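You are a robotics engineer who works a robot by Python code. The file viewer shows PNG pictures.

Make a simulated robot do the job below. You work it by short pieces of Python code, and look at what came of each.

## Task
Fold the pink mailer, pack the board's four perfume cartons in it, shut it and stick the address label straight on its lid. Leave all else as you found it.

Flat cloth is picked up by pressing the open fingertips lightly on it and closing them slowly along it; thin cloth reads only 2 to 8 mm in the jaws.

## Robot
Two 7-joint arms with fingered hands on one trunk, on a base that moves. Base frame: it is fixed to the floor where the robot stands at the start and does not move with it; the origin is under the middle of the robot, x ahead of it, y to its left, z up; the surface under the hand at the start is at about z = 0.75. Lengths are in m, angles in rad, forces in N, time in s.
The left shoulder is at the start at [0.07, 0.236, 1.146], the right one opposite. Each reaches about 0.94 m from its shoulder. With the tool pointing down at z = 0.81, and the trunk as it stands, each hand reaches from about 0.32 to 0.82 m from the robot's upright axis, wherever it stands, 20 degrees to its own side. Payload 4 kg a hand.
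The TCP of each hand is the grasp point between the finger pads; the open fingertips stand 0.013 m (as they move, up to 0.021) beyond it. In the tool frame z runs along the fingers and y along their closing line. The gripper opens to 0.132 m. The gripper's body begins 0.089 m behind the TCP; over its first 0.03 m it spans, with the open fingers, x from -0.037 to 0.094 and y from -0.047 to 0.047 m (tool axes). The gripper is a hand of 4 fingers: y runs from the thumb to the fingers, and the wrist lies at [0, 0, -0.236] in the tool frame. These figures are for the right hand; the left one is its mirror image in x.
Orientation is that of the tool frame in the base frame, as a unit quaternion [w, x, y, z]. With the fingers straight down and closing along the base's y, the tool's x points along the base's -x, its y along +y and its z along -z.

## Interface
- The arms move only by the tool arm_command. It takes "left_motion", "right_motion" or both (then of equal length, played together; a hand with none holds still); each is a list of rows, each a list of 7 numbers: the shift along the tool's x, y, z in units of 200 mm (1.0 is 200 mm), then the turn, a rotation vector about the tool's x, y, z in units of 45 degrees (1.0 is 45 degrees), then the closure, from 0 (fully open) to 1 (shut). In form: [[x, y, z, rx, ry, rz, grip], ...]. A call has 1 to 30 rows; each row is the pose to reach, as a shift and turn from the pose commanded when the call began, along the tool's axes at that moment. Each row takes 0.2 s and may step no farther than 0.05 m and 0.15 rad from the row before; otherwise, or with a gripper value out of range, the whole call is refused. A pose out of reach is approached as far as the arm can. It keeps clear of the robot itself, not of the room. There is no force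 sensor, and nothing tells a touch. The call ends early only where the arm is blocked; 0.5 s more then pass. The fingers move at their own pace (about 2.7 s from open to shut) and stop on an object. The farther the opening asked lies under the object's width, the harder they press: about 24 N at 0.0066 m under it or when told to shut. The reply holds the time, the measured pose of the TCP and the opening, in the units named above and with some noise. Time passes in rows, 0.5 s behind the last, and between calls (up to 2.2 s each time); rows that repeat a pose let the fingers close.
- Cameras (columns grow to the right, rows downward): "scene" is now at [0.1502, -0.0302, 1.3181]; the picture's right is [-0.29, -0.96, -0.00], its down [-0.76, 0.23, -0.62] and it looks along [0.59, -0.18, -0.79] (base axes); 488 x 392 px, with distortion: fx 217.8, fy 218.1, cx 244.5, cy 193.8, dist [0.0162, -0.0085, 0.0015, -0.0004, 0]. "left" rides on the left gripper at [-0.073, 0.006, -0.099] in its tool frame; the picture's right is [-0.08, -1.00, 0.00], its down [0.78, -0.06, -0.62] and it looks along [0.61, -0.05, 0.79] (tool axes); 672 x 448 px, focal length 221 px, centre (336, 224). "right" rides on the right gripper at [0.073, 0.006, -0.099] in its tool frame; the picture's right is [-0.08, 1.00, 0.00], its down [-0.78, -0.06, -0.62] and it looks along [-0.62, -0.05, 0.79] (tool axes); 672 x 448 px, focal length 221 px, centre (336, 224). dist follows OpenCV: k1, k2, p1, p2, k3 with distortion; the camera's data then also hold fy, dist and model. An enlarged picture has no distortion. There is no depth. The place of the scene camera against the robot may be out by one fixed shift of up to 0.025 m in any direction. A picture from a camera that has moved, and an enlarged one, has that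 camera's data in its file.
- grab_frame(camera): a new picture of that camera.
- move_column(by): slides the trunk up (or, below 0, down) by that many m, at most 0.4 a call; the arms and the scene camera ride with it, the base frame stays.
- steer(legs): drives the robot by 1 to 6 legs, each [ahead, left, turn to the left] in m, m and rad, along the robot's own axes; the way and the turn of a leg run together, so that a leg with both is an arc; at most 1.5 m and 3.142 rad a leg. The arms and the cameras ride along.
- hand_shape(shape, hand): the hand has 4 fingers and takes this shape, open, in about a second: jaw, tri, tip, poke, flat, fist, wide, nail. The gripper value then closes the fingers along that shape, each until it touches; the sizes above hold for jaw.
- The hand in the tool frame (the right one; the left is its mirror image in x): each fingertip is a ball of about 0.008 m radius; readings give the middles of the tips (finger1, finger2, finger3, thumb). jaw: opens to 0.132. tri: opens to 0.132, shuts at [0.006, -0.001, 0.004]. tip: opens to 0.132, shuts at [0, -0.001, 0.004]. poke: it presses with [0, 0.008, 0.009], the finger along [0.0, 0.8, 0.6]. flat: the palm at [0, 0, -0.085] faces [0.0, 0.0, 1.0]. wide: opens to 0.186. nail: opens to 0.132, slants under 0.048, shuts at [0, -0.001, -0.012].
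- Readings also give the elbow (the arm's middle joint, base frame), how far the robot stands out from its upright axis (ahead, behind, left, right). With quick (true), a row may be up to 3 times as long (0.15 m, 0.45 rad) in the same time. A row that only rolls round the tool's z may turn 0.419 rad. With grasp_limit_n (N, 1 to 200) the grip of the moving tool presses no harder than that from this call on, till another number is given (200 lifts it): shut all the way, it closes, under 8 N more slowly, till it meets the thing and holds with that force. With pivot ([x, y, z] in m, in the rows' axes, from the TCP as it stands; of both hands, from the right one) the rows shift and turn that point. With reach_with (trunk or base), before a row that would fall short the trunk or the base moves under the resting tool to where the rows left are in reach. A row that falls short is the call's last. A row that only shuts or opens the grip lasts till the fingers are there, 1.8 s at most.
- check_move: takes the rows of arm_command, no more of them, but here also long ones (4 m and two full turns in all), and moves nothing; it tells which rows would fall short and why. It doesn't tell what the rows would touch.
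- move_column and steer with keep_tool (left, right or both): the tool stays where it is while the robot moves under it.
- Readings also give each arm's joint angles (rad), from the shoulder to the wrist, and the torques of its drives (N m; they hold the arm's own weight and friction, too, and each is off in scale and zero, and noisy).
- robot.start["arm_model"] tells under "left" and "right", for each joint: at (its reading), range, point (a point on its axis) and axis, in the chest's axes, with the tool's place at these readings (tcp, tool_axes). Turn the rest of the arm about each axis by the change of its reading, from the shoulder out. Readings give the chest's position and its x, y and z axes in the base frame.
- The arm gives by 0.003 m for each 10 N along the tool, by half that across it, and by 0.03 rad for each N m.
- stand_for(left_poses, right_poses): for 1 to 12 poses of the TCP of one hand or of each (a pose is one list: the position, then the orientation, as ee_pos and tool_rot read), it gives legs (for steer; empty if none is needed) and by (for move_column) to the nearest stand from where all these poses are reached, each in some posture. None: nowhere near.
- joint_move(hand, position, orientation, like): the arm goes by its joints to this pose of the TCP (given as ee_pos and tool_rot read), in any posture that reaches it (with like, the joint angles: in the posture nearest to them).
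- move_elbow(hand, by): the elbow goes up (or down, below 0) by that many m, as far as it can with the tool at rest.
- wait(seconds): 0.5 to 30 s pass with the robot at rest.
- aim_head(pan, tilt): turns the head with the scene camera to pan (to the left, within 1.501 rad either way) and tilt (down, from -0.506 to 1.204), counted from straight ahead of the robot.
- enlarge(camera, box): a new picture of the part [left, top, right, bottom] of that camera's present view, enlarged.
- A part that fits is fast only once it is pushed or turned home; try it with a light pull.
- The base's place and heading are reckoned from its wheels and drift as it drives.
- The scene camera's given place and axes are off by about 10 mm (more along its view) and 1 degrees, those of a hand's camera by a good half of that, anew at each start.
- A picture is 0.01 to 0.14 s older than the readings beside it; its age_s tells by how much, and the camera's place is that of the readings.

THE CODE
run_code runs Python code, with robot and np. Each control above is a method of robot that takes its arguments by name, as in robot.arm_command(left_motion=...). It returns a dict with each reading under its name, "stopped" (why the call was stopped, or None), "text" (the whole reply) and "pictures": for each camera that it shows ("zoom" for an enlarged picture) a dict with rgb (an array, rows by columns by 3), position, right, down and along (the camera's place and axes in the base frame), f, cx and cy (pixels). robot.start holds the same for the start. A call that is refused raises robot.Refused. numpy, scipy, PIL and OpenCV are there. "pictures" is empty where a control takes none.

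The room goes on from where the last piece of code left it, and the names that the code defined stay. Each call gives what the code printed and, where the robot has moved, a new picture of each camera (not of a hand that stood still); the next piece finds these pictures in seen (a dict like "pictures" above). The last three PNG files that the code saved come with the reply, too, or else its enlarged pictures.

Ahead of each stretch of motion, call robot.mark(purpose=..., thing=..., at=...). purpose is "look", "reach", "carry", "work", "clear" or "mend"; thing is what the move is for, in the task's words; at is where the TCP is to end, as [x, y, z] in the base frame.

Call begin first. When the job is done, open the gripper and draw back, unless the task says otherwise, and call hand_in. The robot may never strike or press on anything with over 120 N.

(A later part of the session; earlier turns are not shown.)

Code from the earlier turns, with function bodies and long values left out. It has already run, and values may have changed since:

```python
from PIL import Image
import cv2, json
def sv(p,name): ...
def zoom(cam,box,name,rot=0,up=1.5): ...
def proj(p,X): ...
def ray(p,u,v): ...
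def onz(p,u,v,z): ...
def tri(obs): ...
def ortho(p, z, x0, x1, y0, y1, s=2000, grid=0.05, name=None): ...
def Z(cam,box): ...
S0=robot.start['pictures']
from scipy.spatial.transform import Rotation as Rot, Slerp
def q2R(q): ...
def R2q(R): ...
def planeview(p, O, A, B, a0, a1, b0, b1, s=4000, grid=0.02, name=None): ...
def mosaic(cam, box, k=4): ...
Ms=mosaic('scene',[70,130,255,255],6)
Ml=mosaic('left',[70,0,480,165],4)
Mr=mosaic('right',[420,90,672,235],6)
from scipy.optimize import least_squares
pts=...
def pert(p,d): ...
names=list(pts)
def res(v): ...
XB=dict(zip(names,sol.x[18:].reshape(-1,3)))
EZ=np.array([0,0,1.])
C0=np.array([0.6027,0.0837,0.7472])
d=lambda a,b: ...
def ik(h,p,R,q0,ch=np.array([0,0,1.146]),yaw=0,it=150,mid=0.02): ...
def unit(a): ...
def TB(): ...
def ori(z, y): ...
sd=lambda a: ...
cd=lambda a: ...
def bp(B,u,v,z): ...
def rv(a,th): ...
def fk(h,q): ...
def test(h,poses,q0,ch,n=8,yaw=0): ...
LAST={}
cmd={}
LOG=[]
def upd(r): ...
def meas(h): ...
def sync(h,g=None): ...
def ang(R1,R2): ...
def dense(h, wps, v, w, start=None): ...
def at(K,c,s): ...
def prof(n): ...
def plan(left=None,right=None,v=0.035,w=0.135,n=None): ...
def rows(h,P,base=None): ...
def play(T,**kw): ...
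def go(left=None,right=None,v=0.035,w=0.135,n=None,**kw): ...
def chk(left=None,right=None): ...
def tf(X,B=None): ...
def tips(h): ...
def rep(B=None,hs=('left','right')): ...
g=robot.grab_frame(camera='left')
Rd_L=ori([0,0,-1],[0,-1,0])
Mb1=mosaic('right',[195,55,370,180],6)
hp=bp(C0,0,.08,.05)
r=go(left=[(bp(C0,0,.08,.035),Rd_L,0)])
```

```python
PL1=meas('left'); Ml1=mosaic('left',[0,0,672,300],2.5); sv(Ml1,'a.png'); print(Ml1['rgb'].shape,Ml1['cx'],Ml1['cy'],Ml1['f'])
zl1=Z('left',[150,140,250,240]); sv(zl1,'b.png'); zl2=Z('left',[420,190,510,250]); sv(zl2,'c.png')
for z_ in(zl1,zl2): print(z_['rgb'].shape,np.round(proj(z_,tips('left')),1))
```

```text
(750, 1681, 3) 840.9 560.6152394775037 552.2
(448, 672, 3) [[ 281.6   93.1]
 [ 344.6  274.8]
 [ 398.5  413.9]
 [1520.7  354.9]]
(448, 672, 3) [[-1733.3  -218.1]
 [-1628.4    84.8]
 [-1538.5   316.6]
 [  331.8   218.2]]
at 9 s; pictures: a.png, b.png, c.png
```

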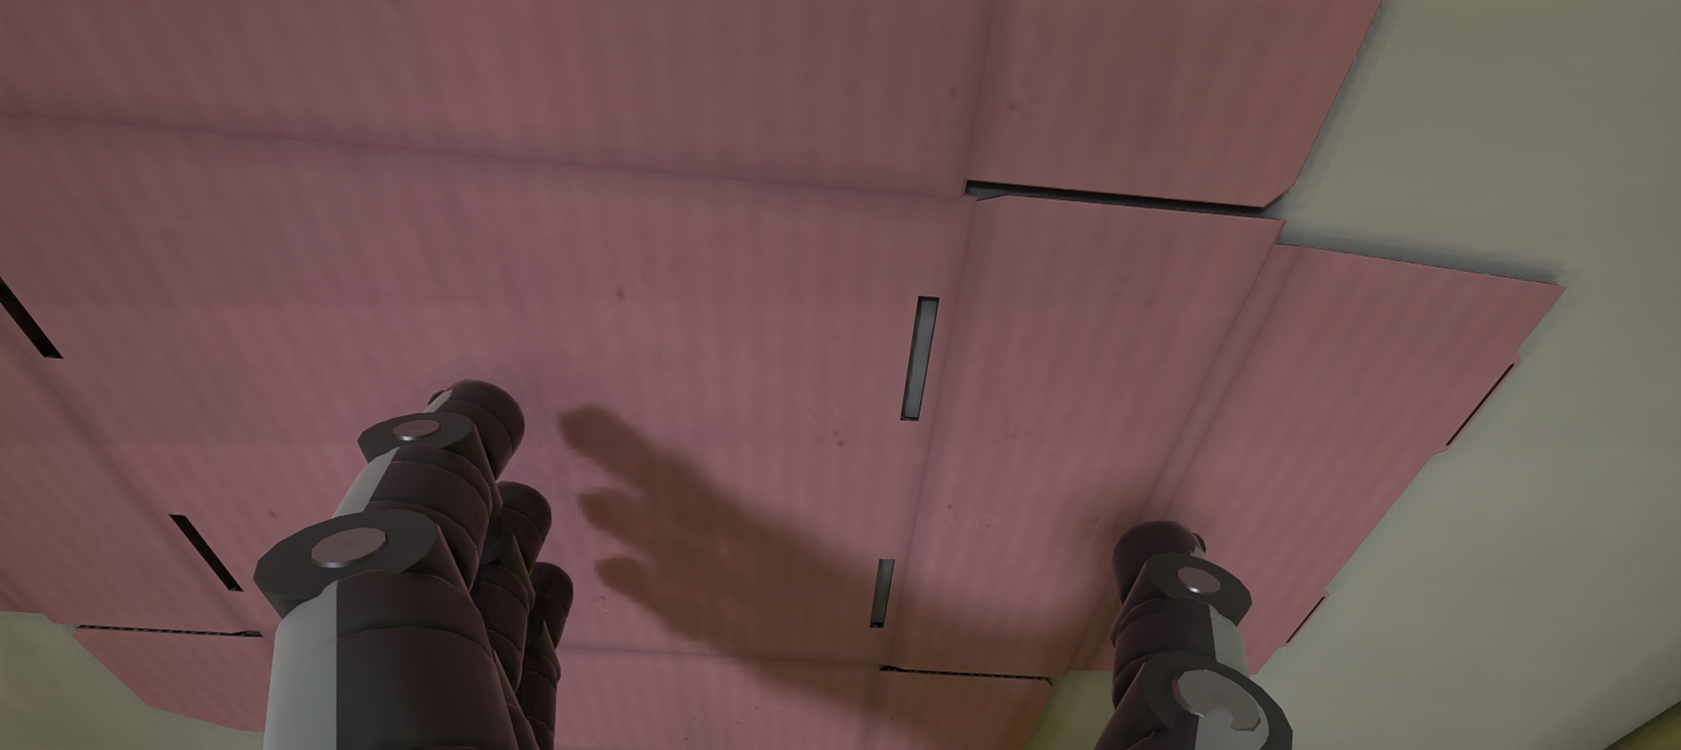

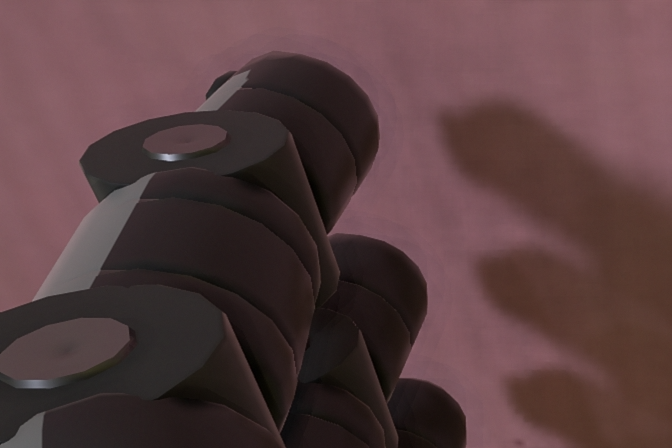

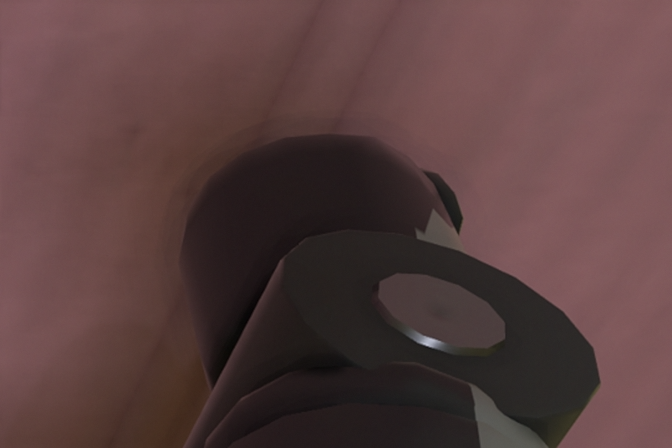

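```python
def pertc(p,d):
    q=dict(p); A=np.array([p['right'],p['down'],p['along']]).T; A=Rot.from_matrix(A).as_matrix()
    q['position']=np.asarray(p['position'])+A@d[:3]; A2=A@Rot.from_rotvec(d[3:]).as_matrix()
    q['right'],q['down'],q['along']=A2.T; return q
obsL1={'sl3':(918,296),'sl4':(939,298),'sl1':(918,421),'sl2':(900,420),'Lin_near':(1564,288),'Lout_near':(1285,221),'S2b':(840,443),'S3b':(621,294),'S1b':(271,513),'sr1':(63,359),'sr2':(45,357),'sq4':(186,516),'sq3':(169,514),'sq1':(243,591),'sq2':(229,590),'Lout_far':(1064,679),'Rout_far':(52,622)}
TL=tips('left')
sil=[(zl1,0,[(278,52),(310,58),(350,80),(372,110),(379,140),(370,165)]),(zl1,1,[(345,234),(385,240),(413,260),(426,288),(424,315)]),(zl1,2,[(410,378),(440,388),(462,412),(466,432)]),(zl2,3,[(182,250),(200,190),(250,150),(320,135),(380,138),(420,170)])]
zr1=Z('right',[430,130,530,250]); zr2=Z('right',[150,190,240,250]); TR=tips('right'); sv(zr1,'a.png'); sv(zr2,'b.png')
Mr1=mosaic('right',[400,70,624,225],5); sv(Mr1,'c.png')
print(zr1['rgb'].shape,zr2['rgb'].shape,Mr1['rgb'].shape)
```

```text
(448, 672, 3) (448, 672, 3) (779, 1125, 3)
at 9 s; pictures: a.png, b.png, c.png
```

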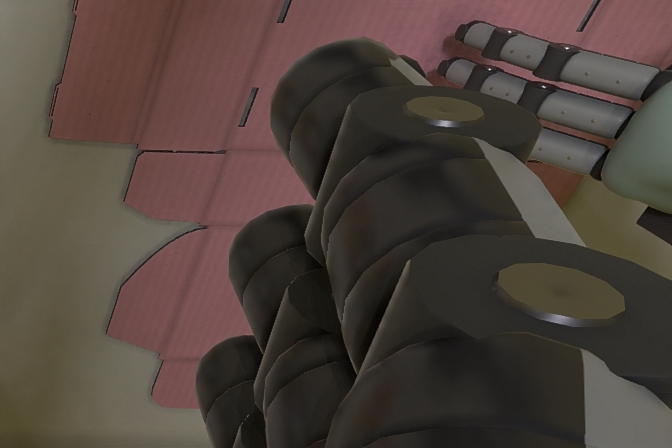

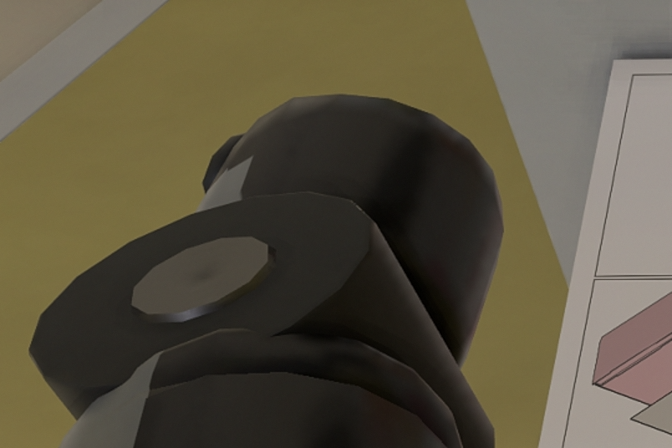

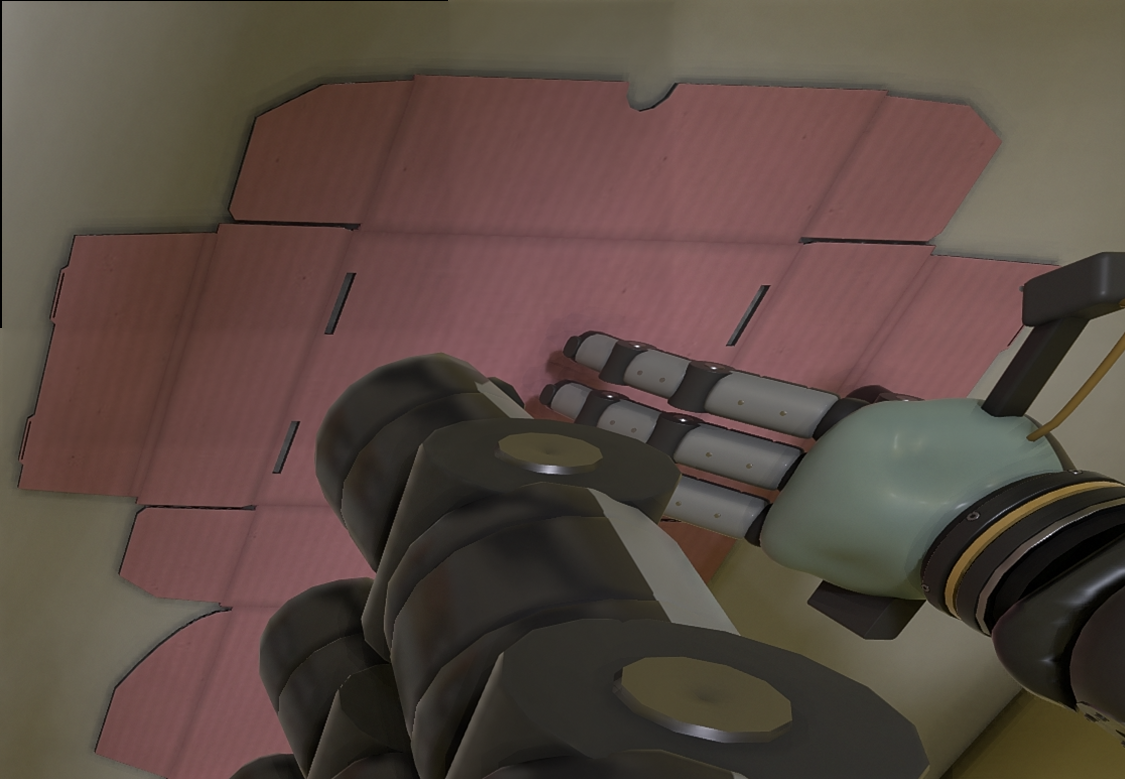

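```python
obsR1={'Rin_near':(75,236),'Rin_far':(20,487),'Rout_near':(219,225),'FRear1':(257,117),'FRear2':(323,85),'F_R':(416,76),'notchR':(629,81),'notchL':(678,84),'F_L':(887,91),'FLear2':(969,105),'FLear1':(1001,141),'Lout_near':(935,247),'Rout_far':(136,503),'S4f':(665,159),'S6f':(388,172),'S7e':(277,159),'S5r':(305,278),'sl4':(770,286),'sl2':(726,346),'sr4':(356,273),'sr2':(325,334),'sq4':(299,421),'sq2':(273,473)}
silR=[(zr1,0,[(365,38),(330,43),(295,65),(275,92),(271,115),(276,140)]),(zr1,1,[(300,205),(265,212),(240,231),(229,258),(231,280)]),(zr1,2,[(250,336),(220,342),(202,360),(195,385)]),(zr2,3,[(250,128),(292,97),(340,94),(400,102),(456,131),(490,165),(503,230)])]
views=[(Ms,0,{n:pts[n][0] for n in names if pts[n][0]},0.8),(Ml,1,{n:pts[n][1] for n in names if pts[n][1]},0.8),(Mr,2,{n:pts[n][2] for n in names if pts[n][2]},0.8),(Ml1,1,obsL1,1.0),(Mr1,2,obsR1,0.8)]
def res(v):
    D=v[:18].reshape(3,6); E=v[18:48].reshape(5,6); rr=v[48:50]; X=v[50:].reshape(-1,3); r=[]
    for k,(p,c,ob,s) in enumerate(views):
        q=pertc(pertc(p,D[c]),E[k]); idx=[names.index(n) for n in ob]
        r+=list(((proj(q,X[idx])-np.array(list(ob.values()))-0.5)/s).ravel())
    for S,T,c in((sil,TL,1),(silR,TR,2)):
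        for p,i,uv in S:
            q=pertc(p,D[c])
            for u_,v_ in uv:
                o,d=ray(q,u_,v_); r.append((np.linalg.norm(np.cross(T[i]-o,d))-rr[int(i==3)])/0.0007)
    r+=list((rr-[0.008,0.009])/0.0005)
    r+=list(D[0,:3]/0.015)+list(D[0,3:]/0.012)+list(D[1:,:3].ravel()/0.004)+list(D[1:,3:].ravel()/0.007)+list(E[:,:3].ravel()/0.0005)+list(E[:,3:].ravel()/0.0015)
    r+=list((X[:,2]-X[:,2].mean())/0.0004)
    return np.array(r)
sol=least_squares(res,np.r_[np.zeros(48),0.008,0.009,np.array([XB[n] for n in names]).ravel()],loss='soft_l1',max_nfev=40)
DC=dict(zip(('scene','left','right'),sol.x[:18].reshape(3,6))); print(np.round(sol.x[:18].reshape(3,6),4),np.round(sol.x[18:48].reshape(5,6),4),sol.x[48:50],sol.cost)
XB=dict(zip(names,sol.x[50:].reshape(-1,3)))
Cn=np.mean([XB[n] for n in('Rin_near','Rin_far','Lin_near','Lin_far')],0); d_=XB['Lin_near']+XB['Lin_far']-XB['Rin_near']-XB['Rin_far']
print(Cn,np.mean([x[2] for x in XB.values()]),np.degrees(np.arctan2(-d_[0],d_[1])),np.linalg.norm(d_)/2)
for n in names: print(n,np.round(tf(XB[n],Cn)*1000,1),end='; ')
```

```text
[[ 0.0066 -0.0039  0.0095  0.0053  0.0052 -0.0141]
 [ 0.0016 -0.0018 -0.002   0.0059 -0.0076  0.0032]
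 [ 0.0035  0.0024  0.0044  0.0001 -0.0086  0.0037]] [[ 0.     -0.      0.      0.0001  0.0001 -0.0001]
 [ 0.0001  0.0004  0.     -0.0009  0.0001  0.0002]
 [ 0.0002 -0.      0.0002  0.0001 -0.     -0.0009]
 [ 0.      0.0002  0.0003  0.0003 -0.0002 -0.0006]
 [-0.0001 -0.     -0.0001  0.0001 -0.0002  0.0002]] [0.00819496 0.00908493] 106.083841385255
[0.60591341 0.07974732 0.7525746 ] 0.7525993864799607 -6.526897792225764 0.4782855811498021
Rin_near [-6.52e+01 -2.39e+02 -2.00e-01]; Rin_far [ 6.120e+01 -2.393e+02  1.000e-01]; Rout_near [ -71.6 -172.1   -0.2]; FRear1 [-115.4 -169.2   -0.5]; FRear2 [-128.4 -145.     0.2]; F_R [-132.7 -104.9   -0.2]; notchR [-1.322e+02 -1.050e+01  1.000e-01]; notchL [-131.7   11.5   -0.3]; F_L [-1.312e+02  1.061e+02 -1.000e-01]; FLear2 [-126.8  144.7    0.2]; FLear1 [-112.9  170.7   -0.4]; Lin_near [-6.130e+01  2.392e+02  1.000e-01]; Lin_far [ 65.3 239.    0. ]; Lout_near [-69.1 172.2  -0.2]; Lout_far [ 7.200e+01  1.716e+02 -1.000e-01]; S1b [ 18.6 -74.3   0.3]; S2b [-14.1  85.    0.1]; S3b [-46.1  34.7   0.2]; S4f [-102.9   22.4   -0. ]; S5r [ -48.9 -123.6    0.3]; S6f [-96.1 -95.    0.5]; S7e [ -98.9 -154.4    0.3]; S8f [-112.8   80.4    0.2]; sl1 [-21.5 104.    0.2]; sl2 [-21.4  99.7   0.1]; sl3 [-50.2  99.8   0.4]; sl4 [-5.010e+01  1.042e+02  1.000e-01]; sr1 [-23.  -99.5  -0. ]; sr2 [ -22.9 -103.7   -0.2]; sr3 [-5.150e+01 -1.038e+02  1.000e-01]; sr4 [-51.6 -99.3   0.1]; sq1 [  50.  -100.     0.1]; sq2 [  49.9 -104.5   -0. ]; sq3 [ 2.12e+01 -1.04e+02  1.00e-01]; sq4 [ 21.3 -99.7  -0.1]; Rout_far [  69.  -172.5   -0.3];
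at 9 s; pictures: none, as the robot has not moved
```

```python
psi=np.radians(-6.53); U=np.array([np.cos(psi),np.sin(psi),0]); V=np.array([-np.sin(psi),np.cos(psi),0]); C0=np.array([0.6059,0.0797,0.7526])
def fix(p,cam): return pertc(p,DC[cam])
a=planeview(fix(S0['left'],'left'),C0-0.002*EZ,-V,-U,-0.45,0.45,0.1,0.26,s=1600,grid=0.02)
b=planeview(fix(S0['right'],'right'),C0-0.002*EZ,-V,-U,-0.1,0.8,0.1,0.26,s=1600,grid=0.02)
Image.fromarray(np.vstack([a,b])).save('a.png')
sync('left'); Rd_L=ori([0,0,-1],[0,-1,0])
tgt=bp(C0,0,.084,0.013-0.002)
robot.mark(purpose='reach',thing='pink mailer',at=[float(x) for x in tgt])
r=go(left=[(tgt,Rd_L,0)],v=0.007)
rep(hs=['left'])
```

```text
left t=10.4 tcp [-0.8 85.6 11.5] err [-0.8  1.6  0.5] rot [ 0.11  0.12 -0.24] w 0.132 elb [0.393 0.292 1.202] q [ 1.23  0.25 -1.78  0.83 -1.13 -0.06  0.49]
   tips(tool) [[-23.5, 74.1, 5.1], [-0.1, 74.1, 4.9], [22.9, 73.7, 5.3], [0.2, -75.7, 3.1]]
   tips(box) [[-24.7, 11.6, 6.3], [-1.3, 11.5, 6.5], [21.7, 11.8, 6.0], [-0.3, 161.3, 8.5]] tq [24.32, 0.89, 6.74, 0.65, 0.33, 0.07, 0.25]
at 10 s; pictures: scene, left, a.png
```

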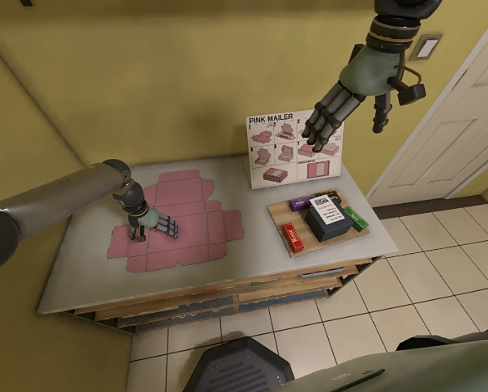

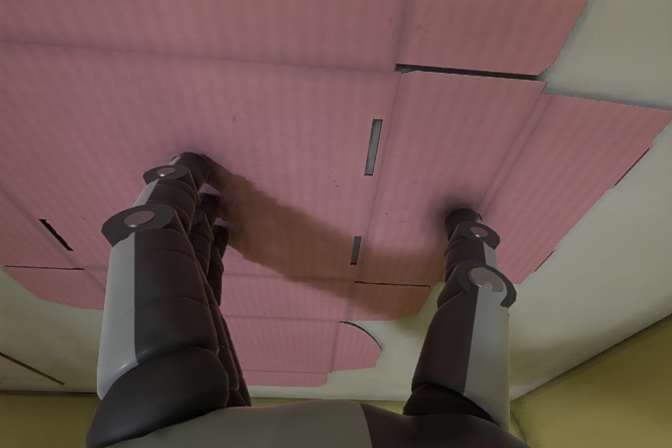

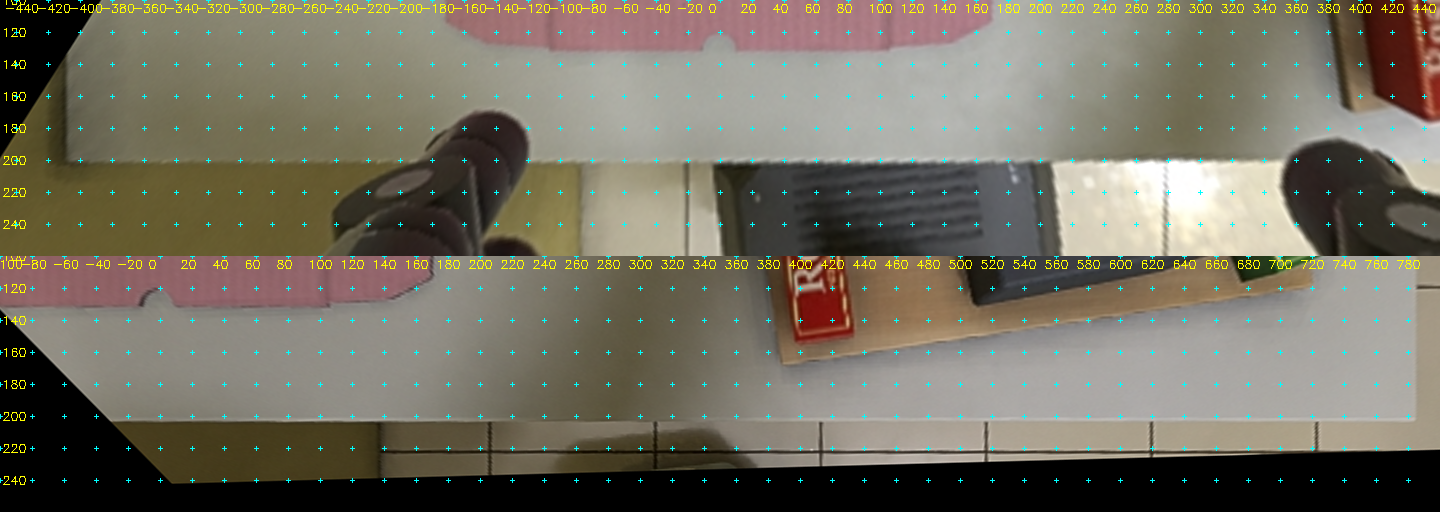

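```python
B1=bp(C0,-0.198,-0.06,0)
p0=cmd['left'][0].copy(); pend=p0+(B1-C0)-0.0015*EZ
robot.mark(purpose='carry',thing='pink mailer',at=[float(x) for x in pend])
pa=p0-0.0015*EZ
r=go(left=[(pa+(pend-pa)*0.01,None,None,0.003),(pa+(pend-pa)*0.35,None,None)],v=0.018)
rep(hs=['left'])
```

```text
left t=12.1 tcp [-67.8  63.2  11.7] err [1.5 0.2 2.2] rot [-0.23 -0.01 -0.12] w 0.132 elb [0.374 0.347 1.195] q [ 1.18  0.42 -1.72  1.25 -1.16 -0.24  0.7 ]
   tips(tool) [[-23.0, 74.6, 4.7], [0.0, 75.1, 5.3], [23.6, 75.5, 4.9], [0.2, -75.7, 3.1]]
   tips(box) [[-91.0, -11.4, 7.3], [-68.0, -11.9, 6.7], [-44.4, -12.4, 7.1], [-67.5, 138.9, 8.3]] tq [19.75, 1.34, 7.1, 2.12, -0.56, 0.55, 0.07]
at 12 s; pictures: scene, left
```

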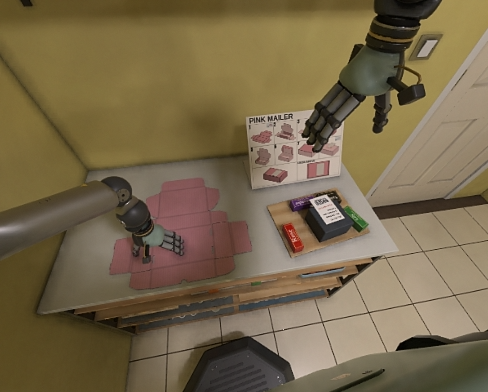

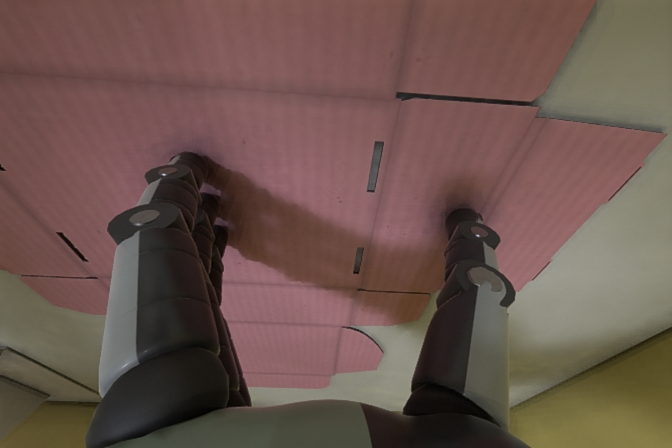

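```python
HB,WB,HW=69.,108.,63.
def Tm(R=np.eye(3),t=(0,0,0)):
    M=np.eye(4);M[:3,:3]=R;M[:3,3]=t;return M
def hinge(pt,ax,deg):
    R=rv(unit(ax),np.radians(deg)); pt=np.array([pt[0],pt[1],-0.8]); return Tm(R,pt-R@pt)
def mir(P,su=1,sv_=1): return [(su*a,sv_*b) for a,b in P]
ear=[(72,105.3),(129.5,105.3),(127.6,145),(114,170),(76,170),(72,166)]
dust=[(132,97.5),(135,108),(143,119),(158,132),(189,151.5),(240,151.5),(259,97.5)]
PAN={'base':(None,None,None,[(-69,-108),(69,-108),(69,108),(-69,108)]),
'F':('base',(-69,0),(0,1,0),[(-69,-105.3),(-132,-105.3),(-132,-11),(-121,0),(-132,11),(-132,105.3),(-69,105.3)]),
'B':('base',(69,0),(0,-1,0),[(69,-105.3),(131.5,-105.3),(131.5,105.3),(69,105.3)]),
'lid':('B',(131.5,0),(0,-1,0),[(131.5,-97.5),(266,-97.5),(266,97.5),(131.5,97.5)]),
'tuck':('lid',(266,0),(0,-1,0),[(266,-92.5),(305,-92.5),(317,-86),(323,-73),(323,73),(317,86),(305,92.5),(266,92.5)])}
for s,nm in((1,'L'),(-1,'R')):
    PAN['eF'+nm]=('F',(0,s*105.3),(s,0,0),mir(ear,-1,s)); PAN['eB'+nm]=('B',(0,s*105.3),(s,0,0),mir(ear,1,s))
    PAN['d'+nm]=('lid',(0,s*97.5),(s,0,0),mir(dust,1,s))
    PAN['o'+nm]=('base',(0,s*108),(s,0,0),mir([(-68,108),(-70.5,114),(-70.5,172.2),(70.5,172.2),(70.5,114),(68,108)],1,s))
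    PAN['s'+nm]=('o'+nm,(0,s*172.2),(s,0,0),mir([(-66.5,172.2),(-66.3,178),(66.3,178),(66.5,172.2)],1,s))
    PAN['i'+nm]=('s'+nm,(0,s*178),(s,0,0),mir([(-66.3,178),(-63.3,239.2),(-50,239.2),(-48,242.3),(-25,242.3),(-23,239.2),(23,239.2),(25,242.3),(48,242.3),(50,239.2),(63.3,239.2),(66.3,178)],1,s))
    for su in(1,-1): PAN['slot%s%d'%(nm,su)]=('base',(0,0),(1,0,0),mir([(22,99.7),(51,99.7),(51,104),(22,104)],su,s))
BOX=dict(u=-67.,v=-21.,yaw=0.,pitch=0.,z=0.)
def frames(b):
    # mm, in the table frame (origin C0); pitch: about the table's edge
    M=Tm(rv(np.array([0,0,1.]),np.radians(b['yaw'])),(b['u'],b['v'],b.get('z',0)))
    if b.get('pitch',0): M=hinge((-200,0),(0,-1,0),b['pitch'])@M
    F={'base':M}
    for n,(par,pt,ax,_) in PAN.items():
        if par: F[n]=F[par]@hinge(pt,ax,b.get(n,0))
    return F
def W(b,pan,u,v,z=0,F=None):
    F=F or frames(b); return C0+TB()@((F[pan]@np.array([u,v,z,1.]))[:3]/1000)
def overlay(p,b,name,up=1,col=(0,255,255),skip=(),extra=None):
    im=np.ascontiguousarray(np.asarray(p['rgb']).astype(np.uint8))
    if up!=1: im=cv2.resize(im,None,fx=up,fy=up,interpolation=cv2.INTER_CUBIC)
    F=frames(b)
    for n,(_,_,_,P) in PAN.items():
        if n in skip: continue
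        X=np.array([W(b,n,a,c,F=F) for a,c in P]); X=np.vstack([np.linspace(X[i],X[(i+1)%len(X)],9)[:-1] for i in range(len(X))]); uv=proj(p,X)*up-0.5
        for i in range(len(uv)):
            a,c=uv[i],uv[(i+1)%len(uv)]
            if np.abs(a).max()<5000 and np.abs(c).max()<5000: cv2.line(im,tuple((a*8).astype(int)),tuple((c*8).astype(int)),col,1,cv2.LINE_AA,3)
    if extra is not None:
        for a in proj(p,extra)*up:
            if np.abs(a).max()<5000: cv2.drawMarker(im,tuple(a.astype(int)),(255,255,0),cv2.MARKER_CROSS,9,1)
    if name: Image.fromarray(im).save(name)
    return im
def fitbox(b,free,obs,prior=None):
    # obs: (picture, panel, u, v, col, row)
    def rs(x):
        bb=dict(b,**dict(zip(free,x))); F=frames(bb)
        r=[(proj(p,W(bb,pan,u,v,F=F))[0]-[c+.5,r_+.5]) for p,pan,u,v,c,r_ in obs]
        return np.r_[np.ravel(r),[(x[i]-b.get(f,0))*(prior or {}).get(f,0.01) for i,f in enumerate(free)]]
    s=least_squares(rs,[b.get(f,0) for f in free],loss='soft_l1',f_scale=2)
    out=dict(b,**{f:round(float(x),1) for f,x in zip(free,s.x)}); print({f:out[f] for f in free},'res',np.round(np.linalg.norm(s.fun[:2*len(obs)].reshape(-1,2),axis=1),1)); return out
def cam(c): return fix(seen[c],c)
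pl=cam('left')
BOX=fitbox(BOX,['u','v','yaw','z'],[(pl,'base',-51,99.7,376,141),(pl,'base',-22,104,375,192),(pl,'base',22,99.7,357,248),(pl,'base',51,104,360,274),(pl,'iL',-63.3,239.2,663,132),(pl,'base',22,-104,57,233),(pl,'base',51,-99.7,88,261)])
overlay(pl,BOX,'a.png',2); overlay(fix(Z('scene',[95,165,265,300]),'scene'),BOX,'b.png',2)
```

```text
{'u': -58.2, 'v': -20.4, 'yaw': 0.5, 'z': -1.0} res [0.7 0.9 1.5 1.5 1.9 1.1 2.1]
at 12 s; pictures: a.png, b.png
```

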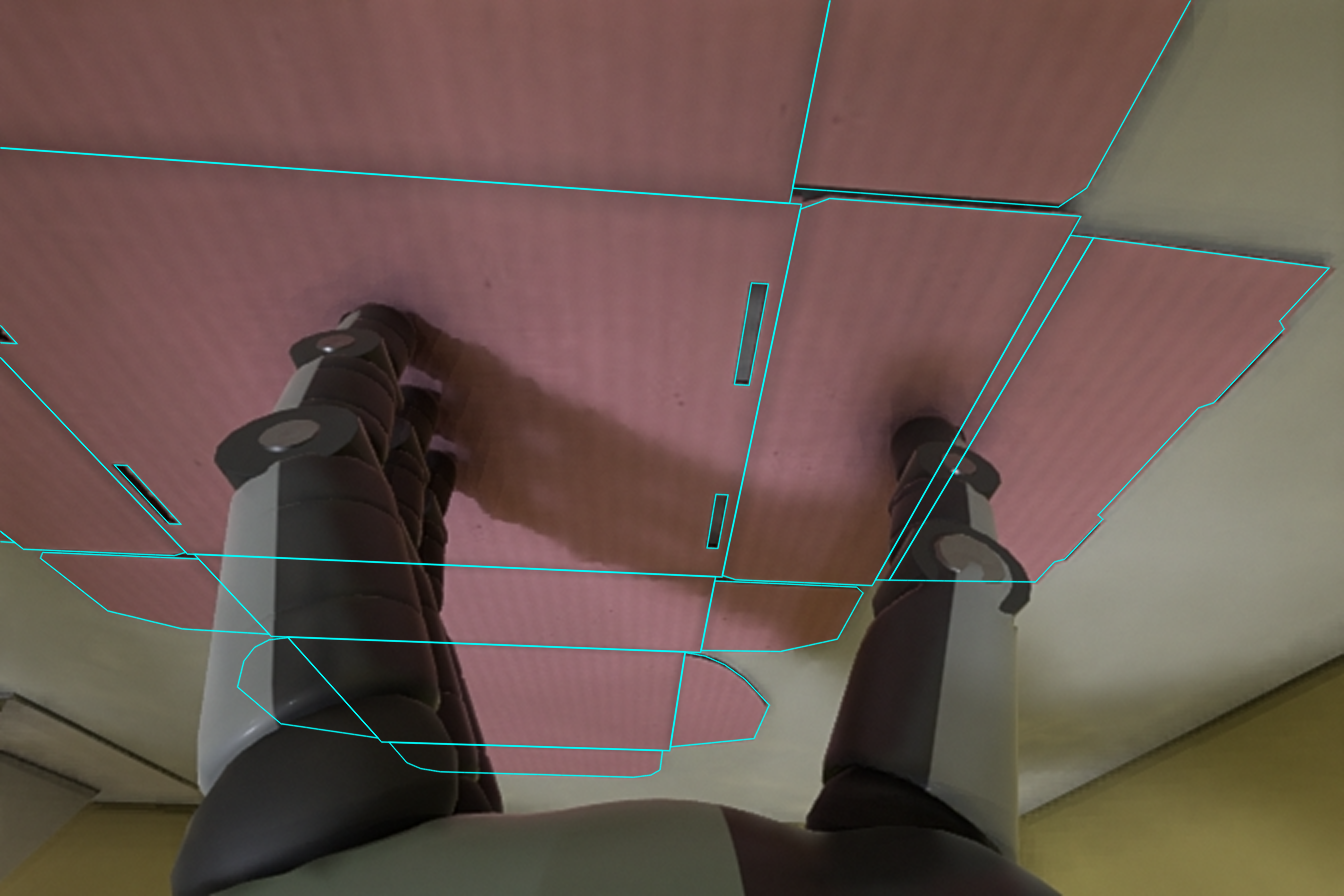

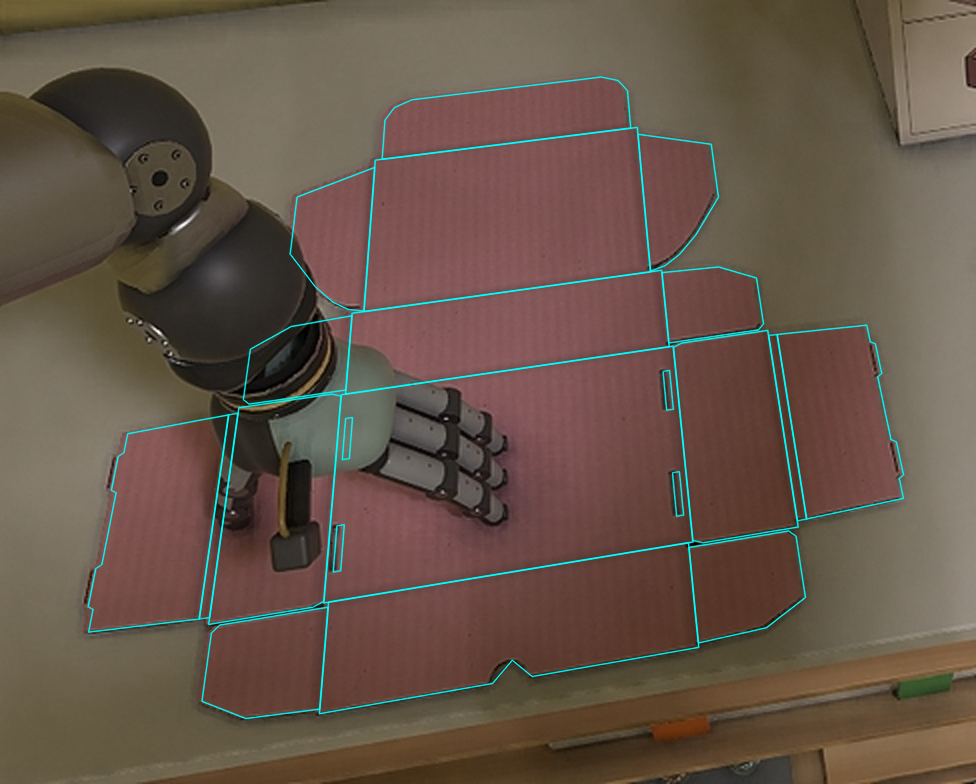

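```python
pend=bp(C0,-0.1995,0.022,0.0090)
r=go(left=[(pend,None,None)],v=0.028)
rep(hs=['left'])
BOX.update(u=-180,v=-57)
pl=cam('left'); overlay(pl,BOX,'a.png',2)
```

```text
left t=13.8 tcp [-197.2   21.7   12.8] err [ 2.3 -0.3  3.8] rot [-0.11 -0.12 -0.12] w 0.1319 elb [0.345 0.388 1.174] q [ 1.08  0.53 -1.73  1.72 -1.2  -0.48  1.02]
   tips(tool) [[-23.3, 73.0, 6.8], [0.4, 73.6, 5.5], [23.2, 73.6, 5.2], [-0.3, -75.8, 4.3]]
   tips(box) [[-220.7, -51.3, 6.1], [-197.0, -51.9, 7.4], [-174.2, -51.9, 7.8], [-197.4, 97.5, 8.4]] tq [14.2, 1.7, 5.15, 3.8, -0.4, 0.94, 0.24]
at 14 s; pictures: scene, left, a.png
```

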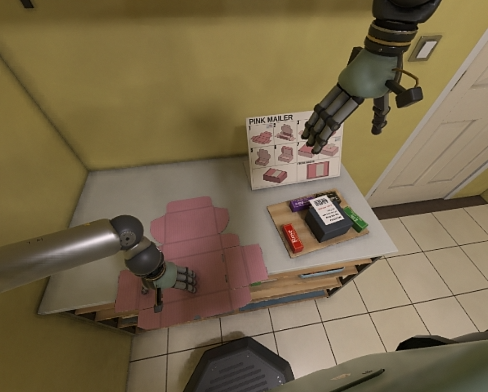

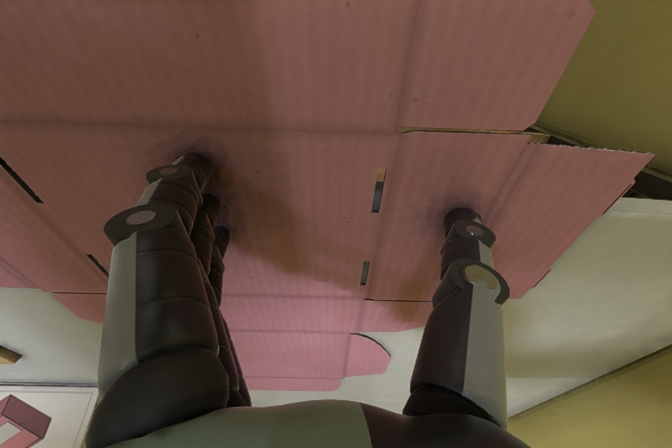

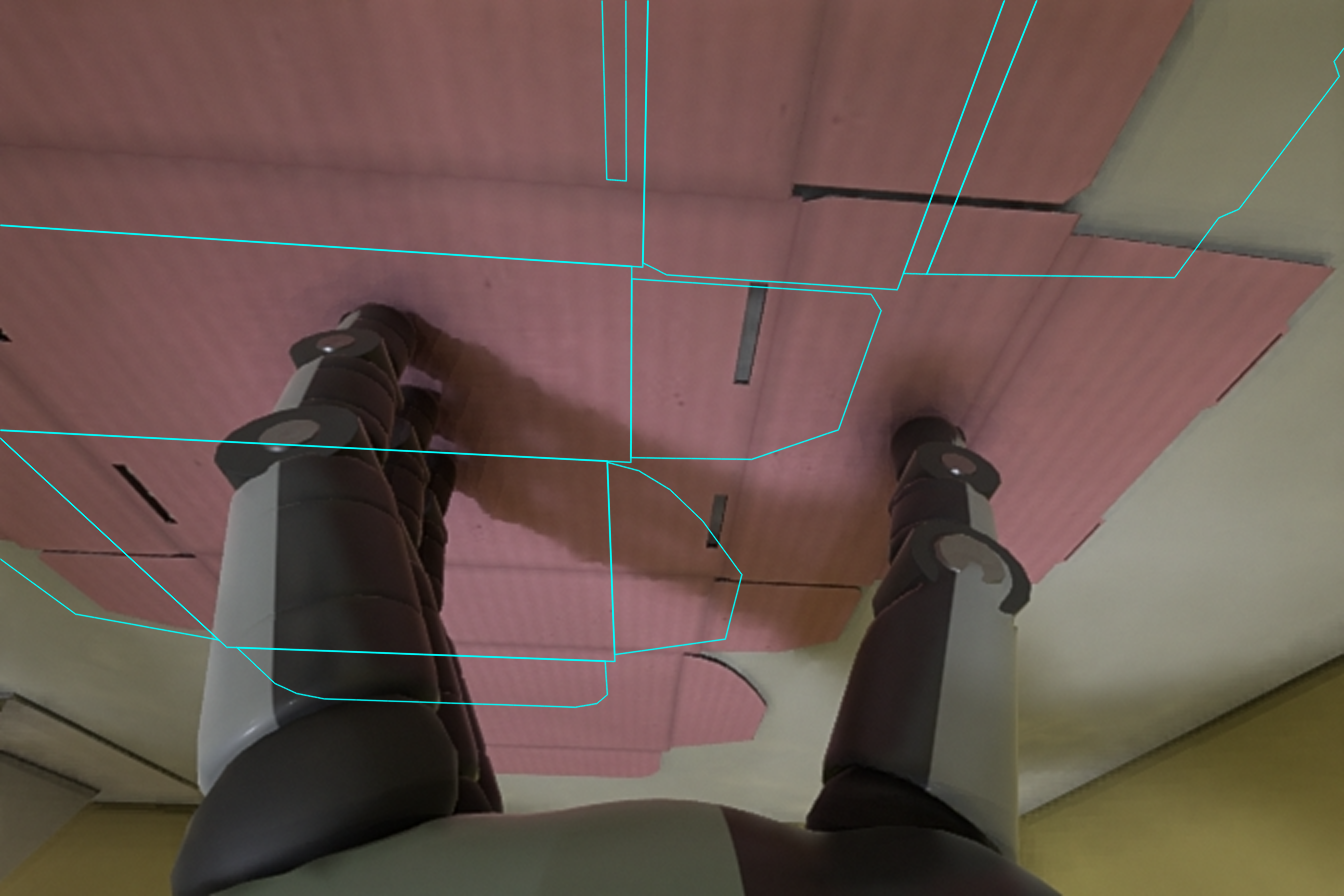

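```python
def cam(c): return fix(robot.grab_frame(camera=c)['pictures'][c],c)
def ZC(c,box): return fix(Z(c,box),c)
pl=cam('left')
BOX=fitbox(BOX,['u','v','yaw','z','pitch'],[(pl,'base',-51,99.7,378,168),(pl,'base',-22,104,379,212),(pl,'base',22,99.7,363,261),(pl,'base',51,104,366,285),(pl,'iL',-63.3,239.2,656,153),(pl,'base',22,-104,86,254),(pl,'base',-22,-99.7,44,202)])
overlay(pl,BOX,'a.png',2); overlay(ZC('scene',[105,185,285,335]),BOX,'b.png',2)
```

```text
{'u': -170.9, 'v': -55.0, 'yaw': 2.4, 'z': -0.2, 'pitch': -0.2} res [0.7 0.4 1.1 0.6 0.2 0.6 1. ]
at 14 s; pictures: a.png, b.png
```

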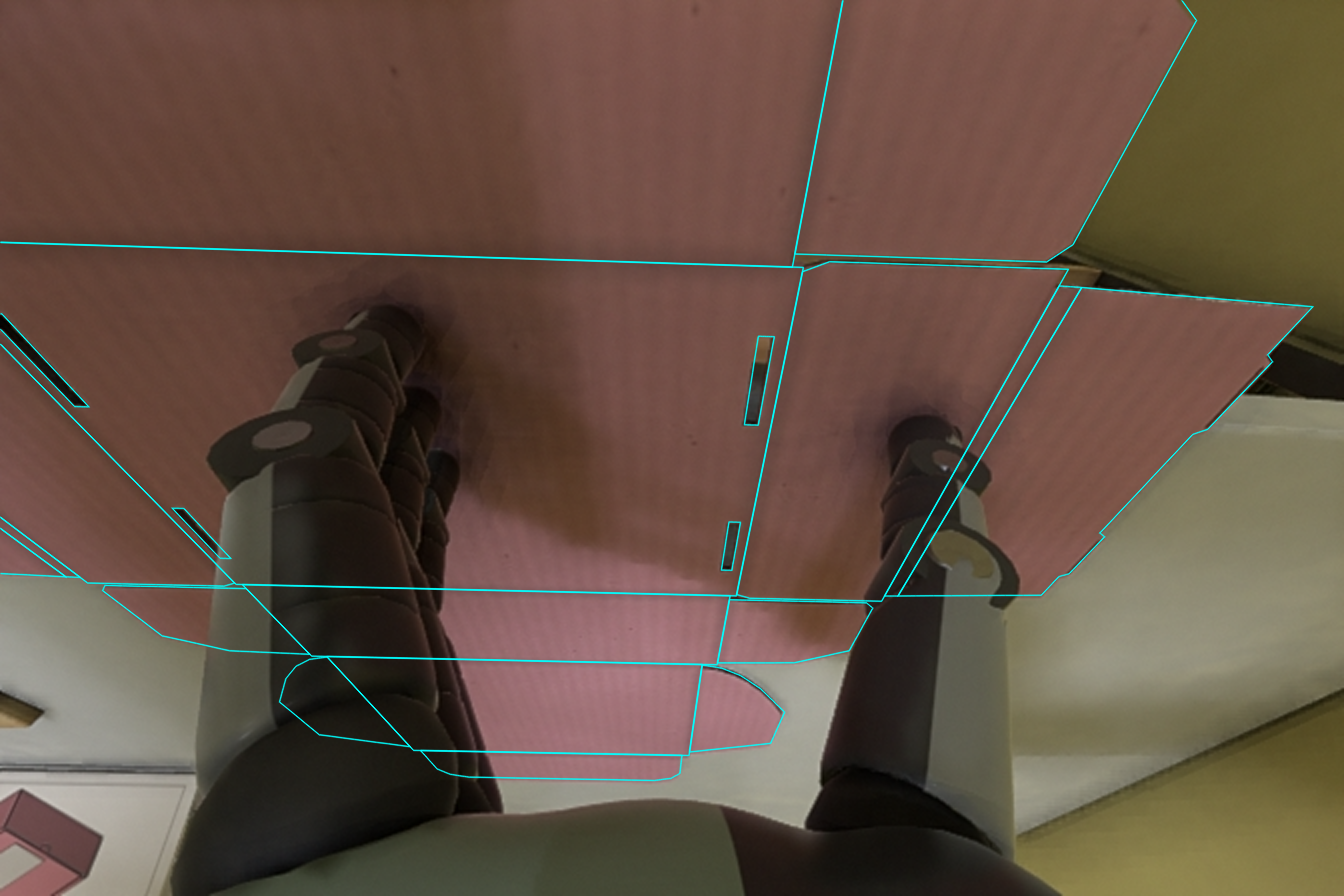

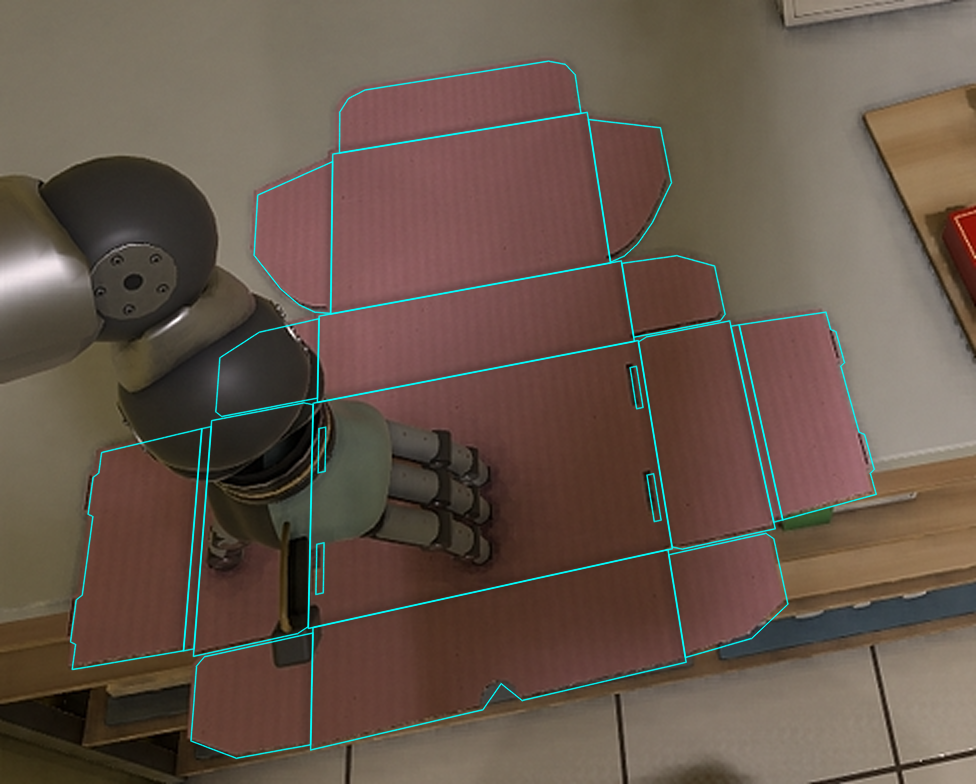

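```python
def BF(b=None):
    b=b or BOX; return rv(EZ,np.radians(b['yaw']))
def bx(u,v,z,b=None):
    b=b or BOX; return C0+TB()@(np.array([b['u'],b['v'],0])+BF(b)@np.array([u,v,z],float))/1000
def bo(z,y,b=None): return ori(BF(b)@np.array(z,float),BF(b)@np.array(y,float))
def tob(X,b=None):
    b=b or BOX; return BF(b).T@(tf(X)*1000-np.array([b['u'],b['v'],0]))
def rep(hs=('left','right')):
    for h in hs:
        p,R=meas(h); e=p-cmd[h][0]
        print(h,'t=%.1f'%LAST['time'],'tcp(box)',np.round(tob(p),1),'err',np.round(TB().T@e*1000,1),'rot',np.round(np.degrees(TB().T@Rot.from_matrix(R@cmd[h][1].T).as_rotvec()),2),'w',LAST[h+'_grip_width'],'elb',np.round(LAST[h+'_elbow'],3),'q',np.round(LAST[h+'_joint angles'],2))
        print('   tool',np.round(np.array(LAST[h+'_fingertips'])*1000,1).tolist()); print('   box',np.round(np.array([tob(x) for x in tips(h)]),1).tolist(),'tq',LAST[h+'_joint torques'])
CH=np.array(LAST['chest position'])
Rlid=bo([0.1,cd(22),-sd(22)],[0,0,1])
ps=bx(170,-215,160)
q1,e1,e2,P=ik('right',ps,Rlid,[0.46,0.47,-0.99,1.15,-0.4,0.36,0.42],ch=CH); print(np.round(q1,2),e1,e2,np.round(P[3],2))
q0=np.array(LAST['right_joint angles'])
for t in np.linspace(0,1,9):
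    p,R,P,A=fk('right',q0+(q1-q0)*t); print(np.round(p+CH,2),np.round(P[5]+CH,2),np.round(P[3]+CH,2),np.round(R[:,2],2))
chk(right=[(ps,Rlid,0)])
```

```text
[ 0.86  0.9  -1.26  1.25 -0.64  0.77  0.55] 2.3714374201337736e-16 3.4804898484609175e-16 [ 0.26 -0.49  1.18]
[ 0.45 -0.33  1.23] [ 0.44 -0.33  1.47] [ 0.16 -0.44  1.6 ] [ 0.  0. -1.]
[ 0.46 -0.39  1.23] [ 0.43 -0.44  1.46] [ 0.12 -0.49  1.56] [ 0.12  0.2  -0.97]
[ 0.47 -0.44  1.21] [ 0.42 -0.53  1.42] [ 0.09 -0.54  1.5 ] [ 0.23  0.38 -0.9 ]
[ 0.48 -0.47  1.17] [ 0.41 -0.59  1.35] [ 0.08 -0.57  1.43] [ 0.32  0.52 -0.79]
[ 0.5  -0.46  1.11] [ 0.41 -0.61  1.26] [ 0.09 -0.58  1.36] [ 0.37  0.64 -0.67]
[ 0.52 -0.43  1.04] [ 0.43 -0.6   1.17] [ 0.11 -0.58  1.3 ] [ 0.38  0.74 -0.56]
[ 0.55 -0.36  0.99] [ 0.46 -0.56  1.1 ] [ 0.15 -0.56  1.24] [ 0.35  0.82 -0.46]
[ 0.57 -0.28  0.94] [ 0.5  -0.48  1.04] [ 0.2  -0.53  1.2 ] [ 0.27  0.88 -0.4 ]
[ 0.58 -0.18  0.91] [ 0.54 -0.4   1.  ] [ 0.26 -0.49  1.18] [ 0.17  0.91 -0.37]
right hand would fall short: row 1 (row 1: joint 1 at its end (1 is at the shoulder); short by 0.079 m and 0.262 rad; another posture of the arm reaches the last pose; with reach_with the robot looks for a place from which the rows are in reach)
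right fingertips at the last pose, as now bent (base frame): [[0.565, -0.146, 0.982], [0.588, -0.15, 0.982], [0.611, -0.154, 0.982], [0.578, -0.206, 0.844]]
at 14 s; pictures: scene
```

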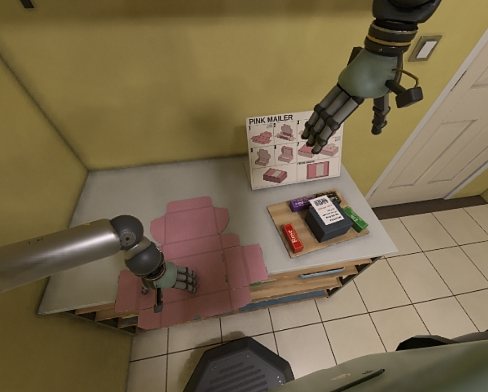

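```python
robot.mark(purpose='reach',thing='pink mailer (lid and back wall)',at=[float(x) for x in ps])
r=upd(robot.joint_move(hand='right',position=[float(x) for x in ps],orientation=R2q(Rlid),like=[float(x) for x in q1]))
print(r['stopped']); cmd['right']=[ps.copy(),Rlid.copy(),0.]
rep()
```

```text
None
left t=18.6 tcp(box) [-24.   77.5  11.8] err [ 1.4 -0.6  2.8] rot [-0.23 -0.01 -0.12] w 0.132 elb [0.346 0.387 1.175] q [ 1.09  0.54 -1.73  1.73 -1.21 -0.48  1.02]
   tool [[-23.6, 73.9, 4.6], [0.4, 73.6, 5.5], [23.2, 73.6, 5.2], [0.3, -76.6, 4.2]]
   box [[-50.8, 4.7, 7.5], [-26.8, 3.9, 6.6], [-4.1, 2.9, 6.9], [-20.3, 154.0, 7.3]] tq [15.66, 2.45, 6.5, 3.02, -0.26, 0.31, 0.21]
right t=18.6 tcp(box) [ 169.7 -214.7  160. ] err [-0.4  0.3 -0. ] rot [ 0.03 -0.06  0.13] w 0.1318 elb [ 0.258 -0.49   1.176] q [ 0.86  0.91 -1.25  1.27 -0.65  0.76  0.55]
   tool [[22.5, 73.2, 5.2], [-0.5, 74.2, 5.4], [-23.7, 74.4, 5.1], [0.7, -74.8, 5.0]]
   box [[150.6, -180.5, 226.0], [173.5, -182.3, 226.9], [196.6, -185.0, 227.2], [166.6, -237.7, 88.7]] tq [16.68, 6.96, 7.68, 2.32, 0.78, 0.84, -0.01]
at 19 s; pictures: scene, right
```

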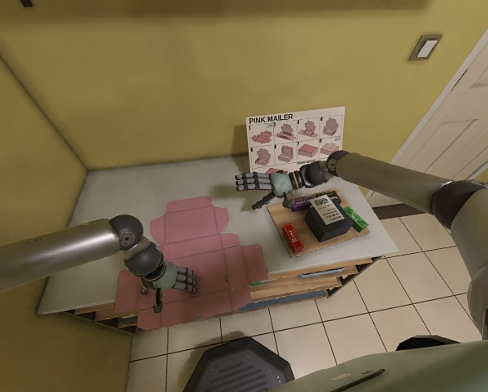

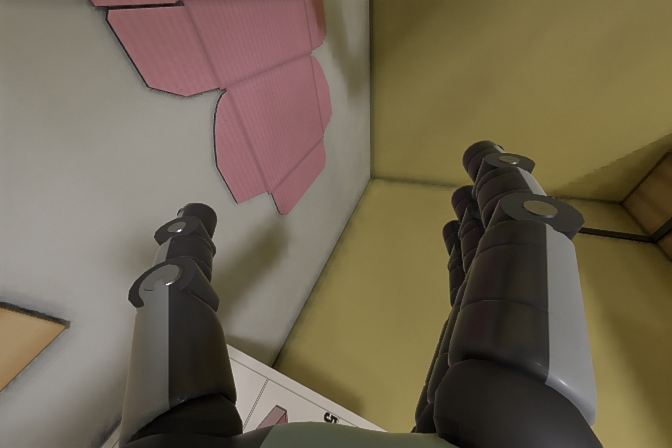

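```python
def about(pose,pt,ax,deg):
    R=rv(unit(ax),np.radians(deg)); return (pt+R@(pose[0]-pt),R@pose[1],pose[2])
EDGE=bp(C0,-0.1995,0,-0.0035)
Lflat=tuple(cmd['left'])
Lw=[about(Lflat,EDGE,-V,a) for a in(6,12,18)]
robot.mark(purpose='work',thing='pink mailer (tip it to get under the lid)',at=[float(x) for x in Lw[-1][0]])
r=go(left=Lw,right=[(bx(175,-195,105),None,0.5)],w=0.05)
rep()
BOX['pitch']=18
overlay(cam('right'),BOX,'a.png',2); overlay(ZC('scene',[105,175,305,335]),BOX,'b.png',2)
```

```text
left t=20.7 tcp(box) [-28.9  77.5  12.7] err [ 0.3 -0.8  4.3] rot [-0.21 -0.22 -0.12] w 0.1309 elb [0.319 0.419 1.166] q [ 1.03  0.65 -1.84  1.95 -0.92 -0.89  0.95]
   tool [[-23.9, 74.9, 3.5], [0.4, 73.6, 5.5], [23.2, 73.6, 5.2], [0.3, -75.8, 2.7]]
   box [[-53.8, 3.6, 2.2], [-30.1, 3.9, 7.9], [-8.5, 3.0, 15.3], [-24.5, 153.2, 10.0]] tq [13.01, 3.46, 5.37, 3.46, 0.11, 0.29, 0.16]
right t=20.7 tcp(box) [ 175.1 -195.5  105. ] err [ 0.1 -0.5  0. ] rot [0.03 0.1  0.1 ] w 0.0692 elb [ 0.274 -0.456  1.151] q [ 0.84  0.77 -1.31  1.08 -0.61  0.8   0.48]
   tool [[23.4, 41.3, 5.1], [0.3, 41.2, 4.8], [-23.3, 40.8, 5.4], [0.0, -46.4, 4.8]]
   box [[154.0, -173.0, 141.5], [176.9, -175.8, 141.4], [200.4, -177.9, 140.8], [173.7, -208.2, 60.1]] tq [17.77, 6.55, 6.93, 2.97, 0.58, 0.81, -0.04]
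at 21 s; pictures: scene, right, left, a.png, b.png
```

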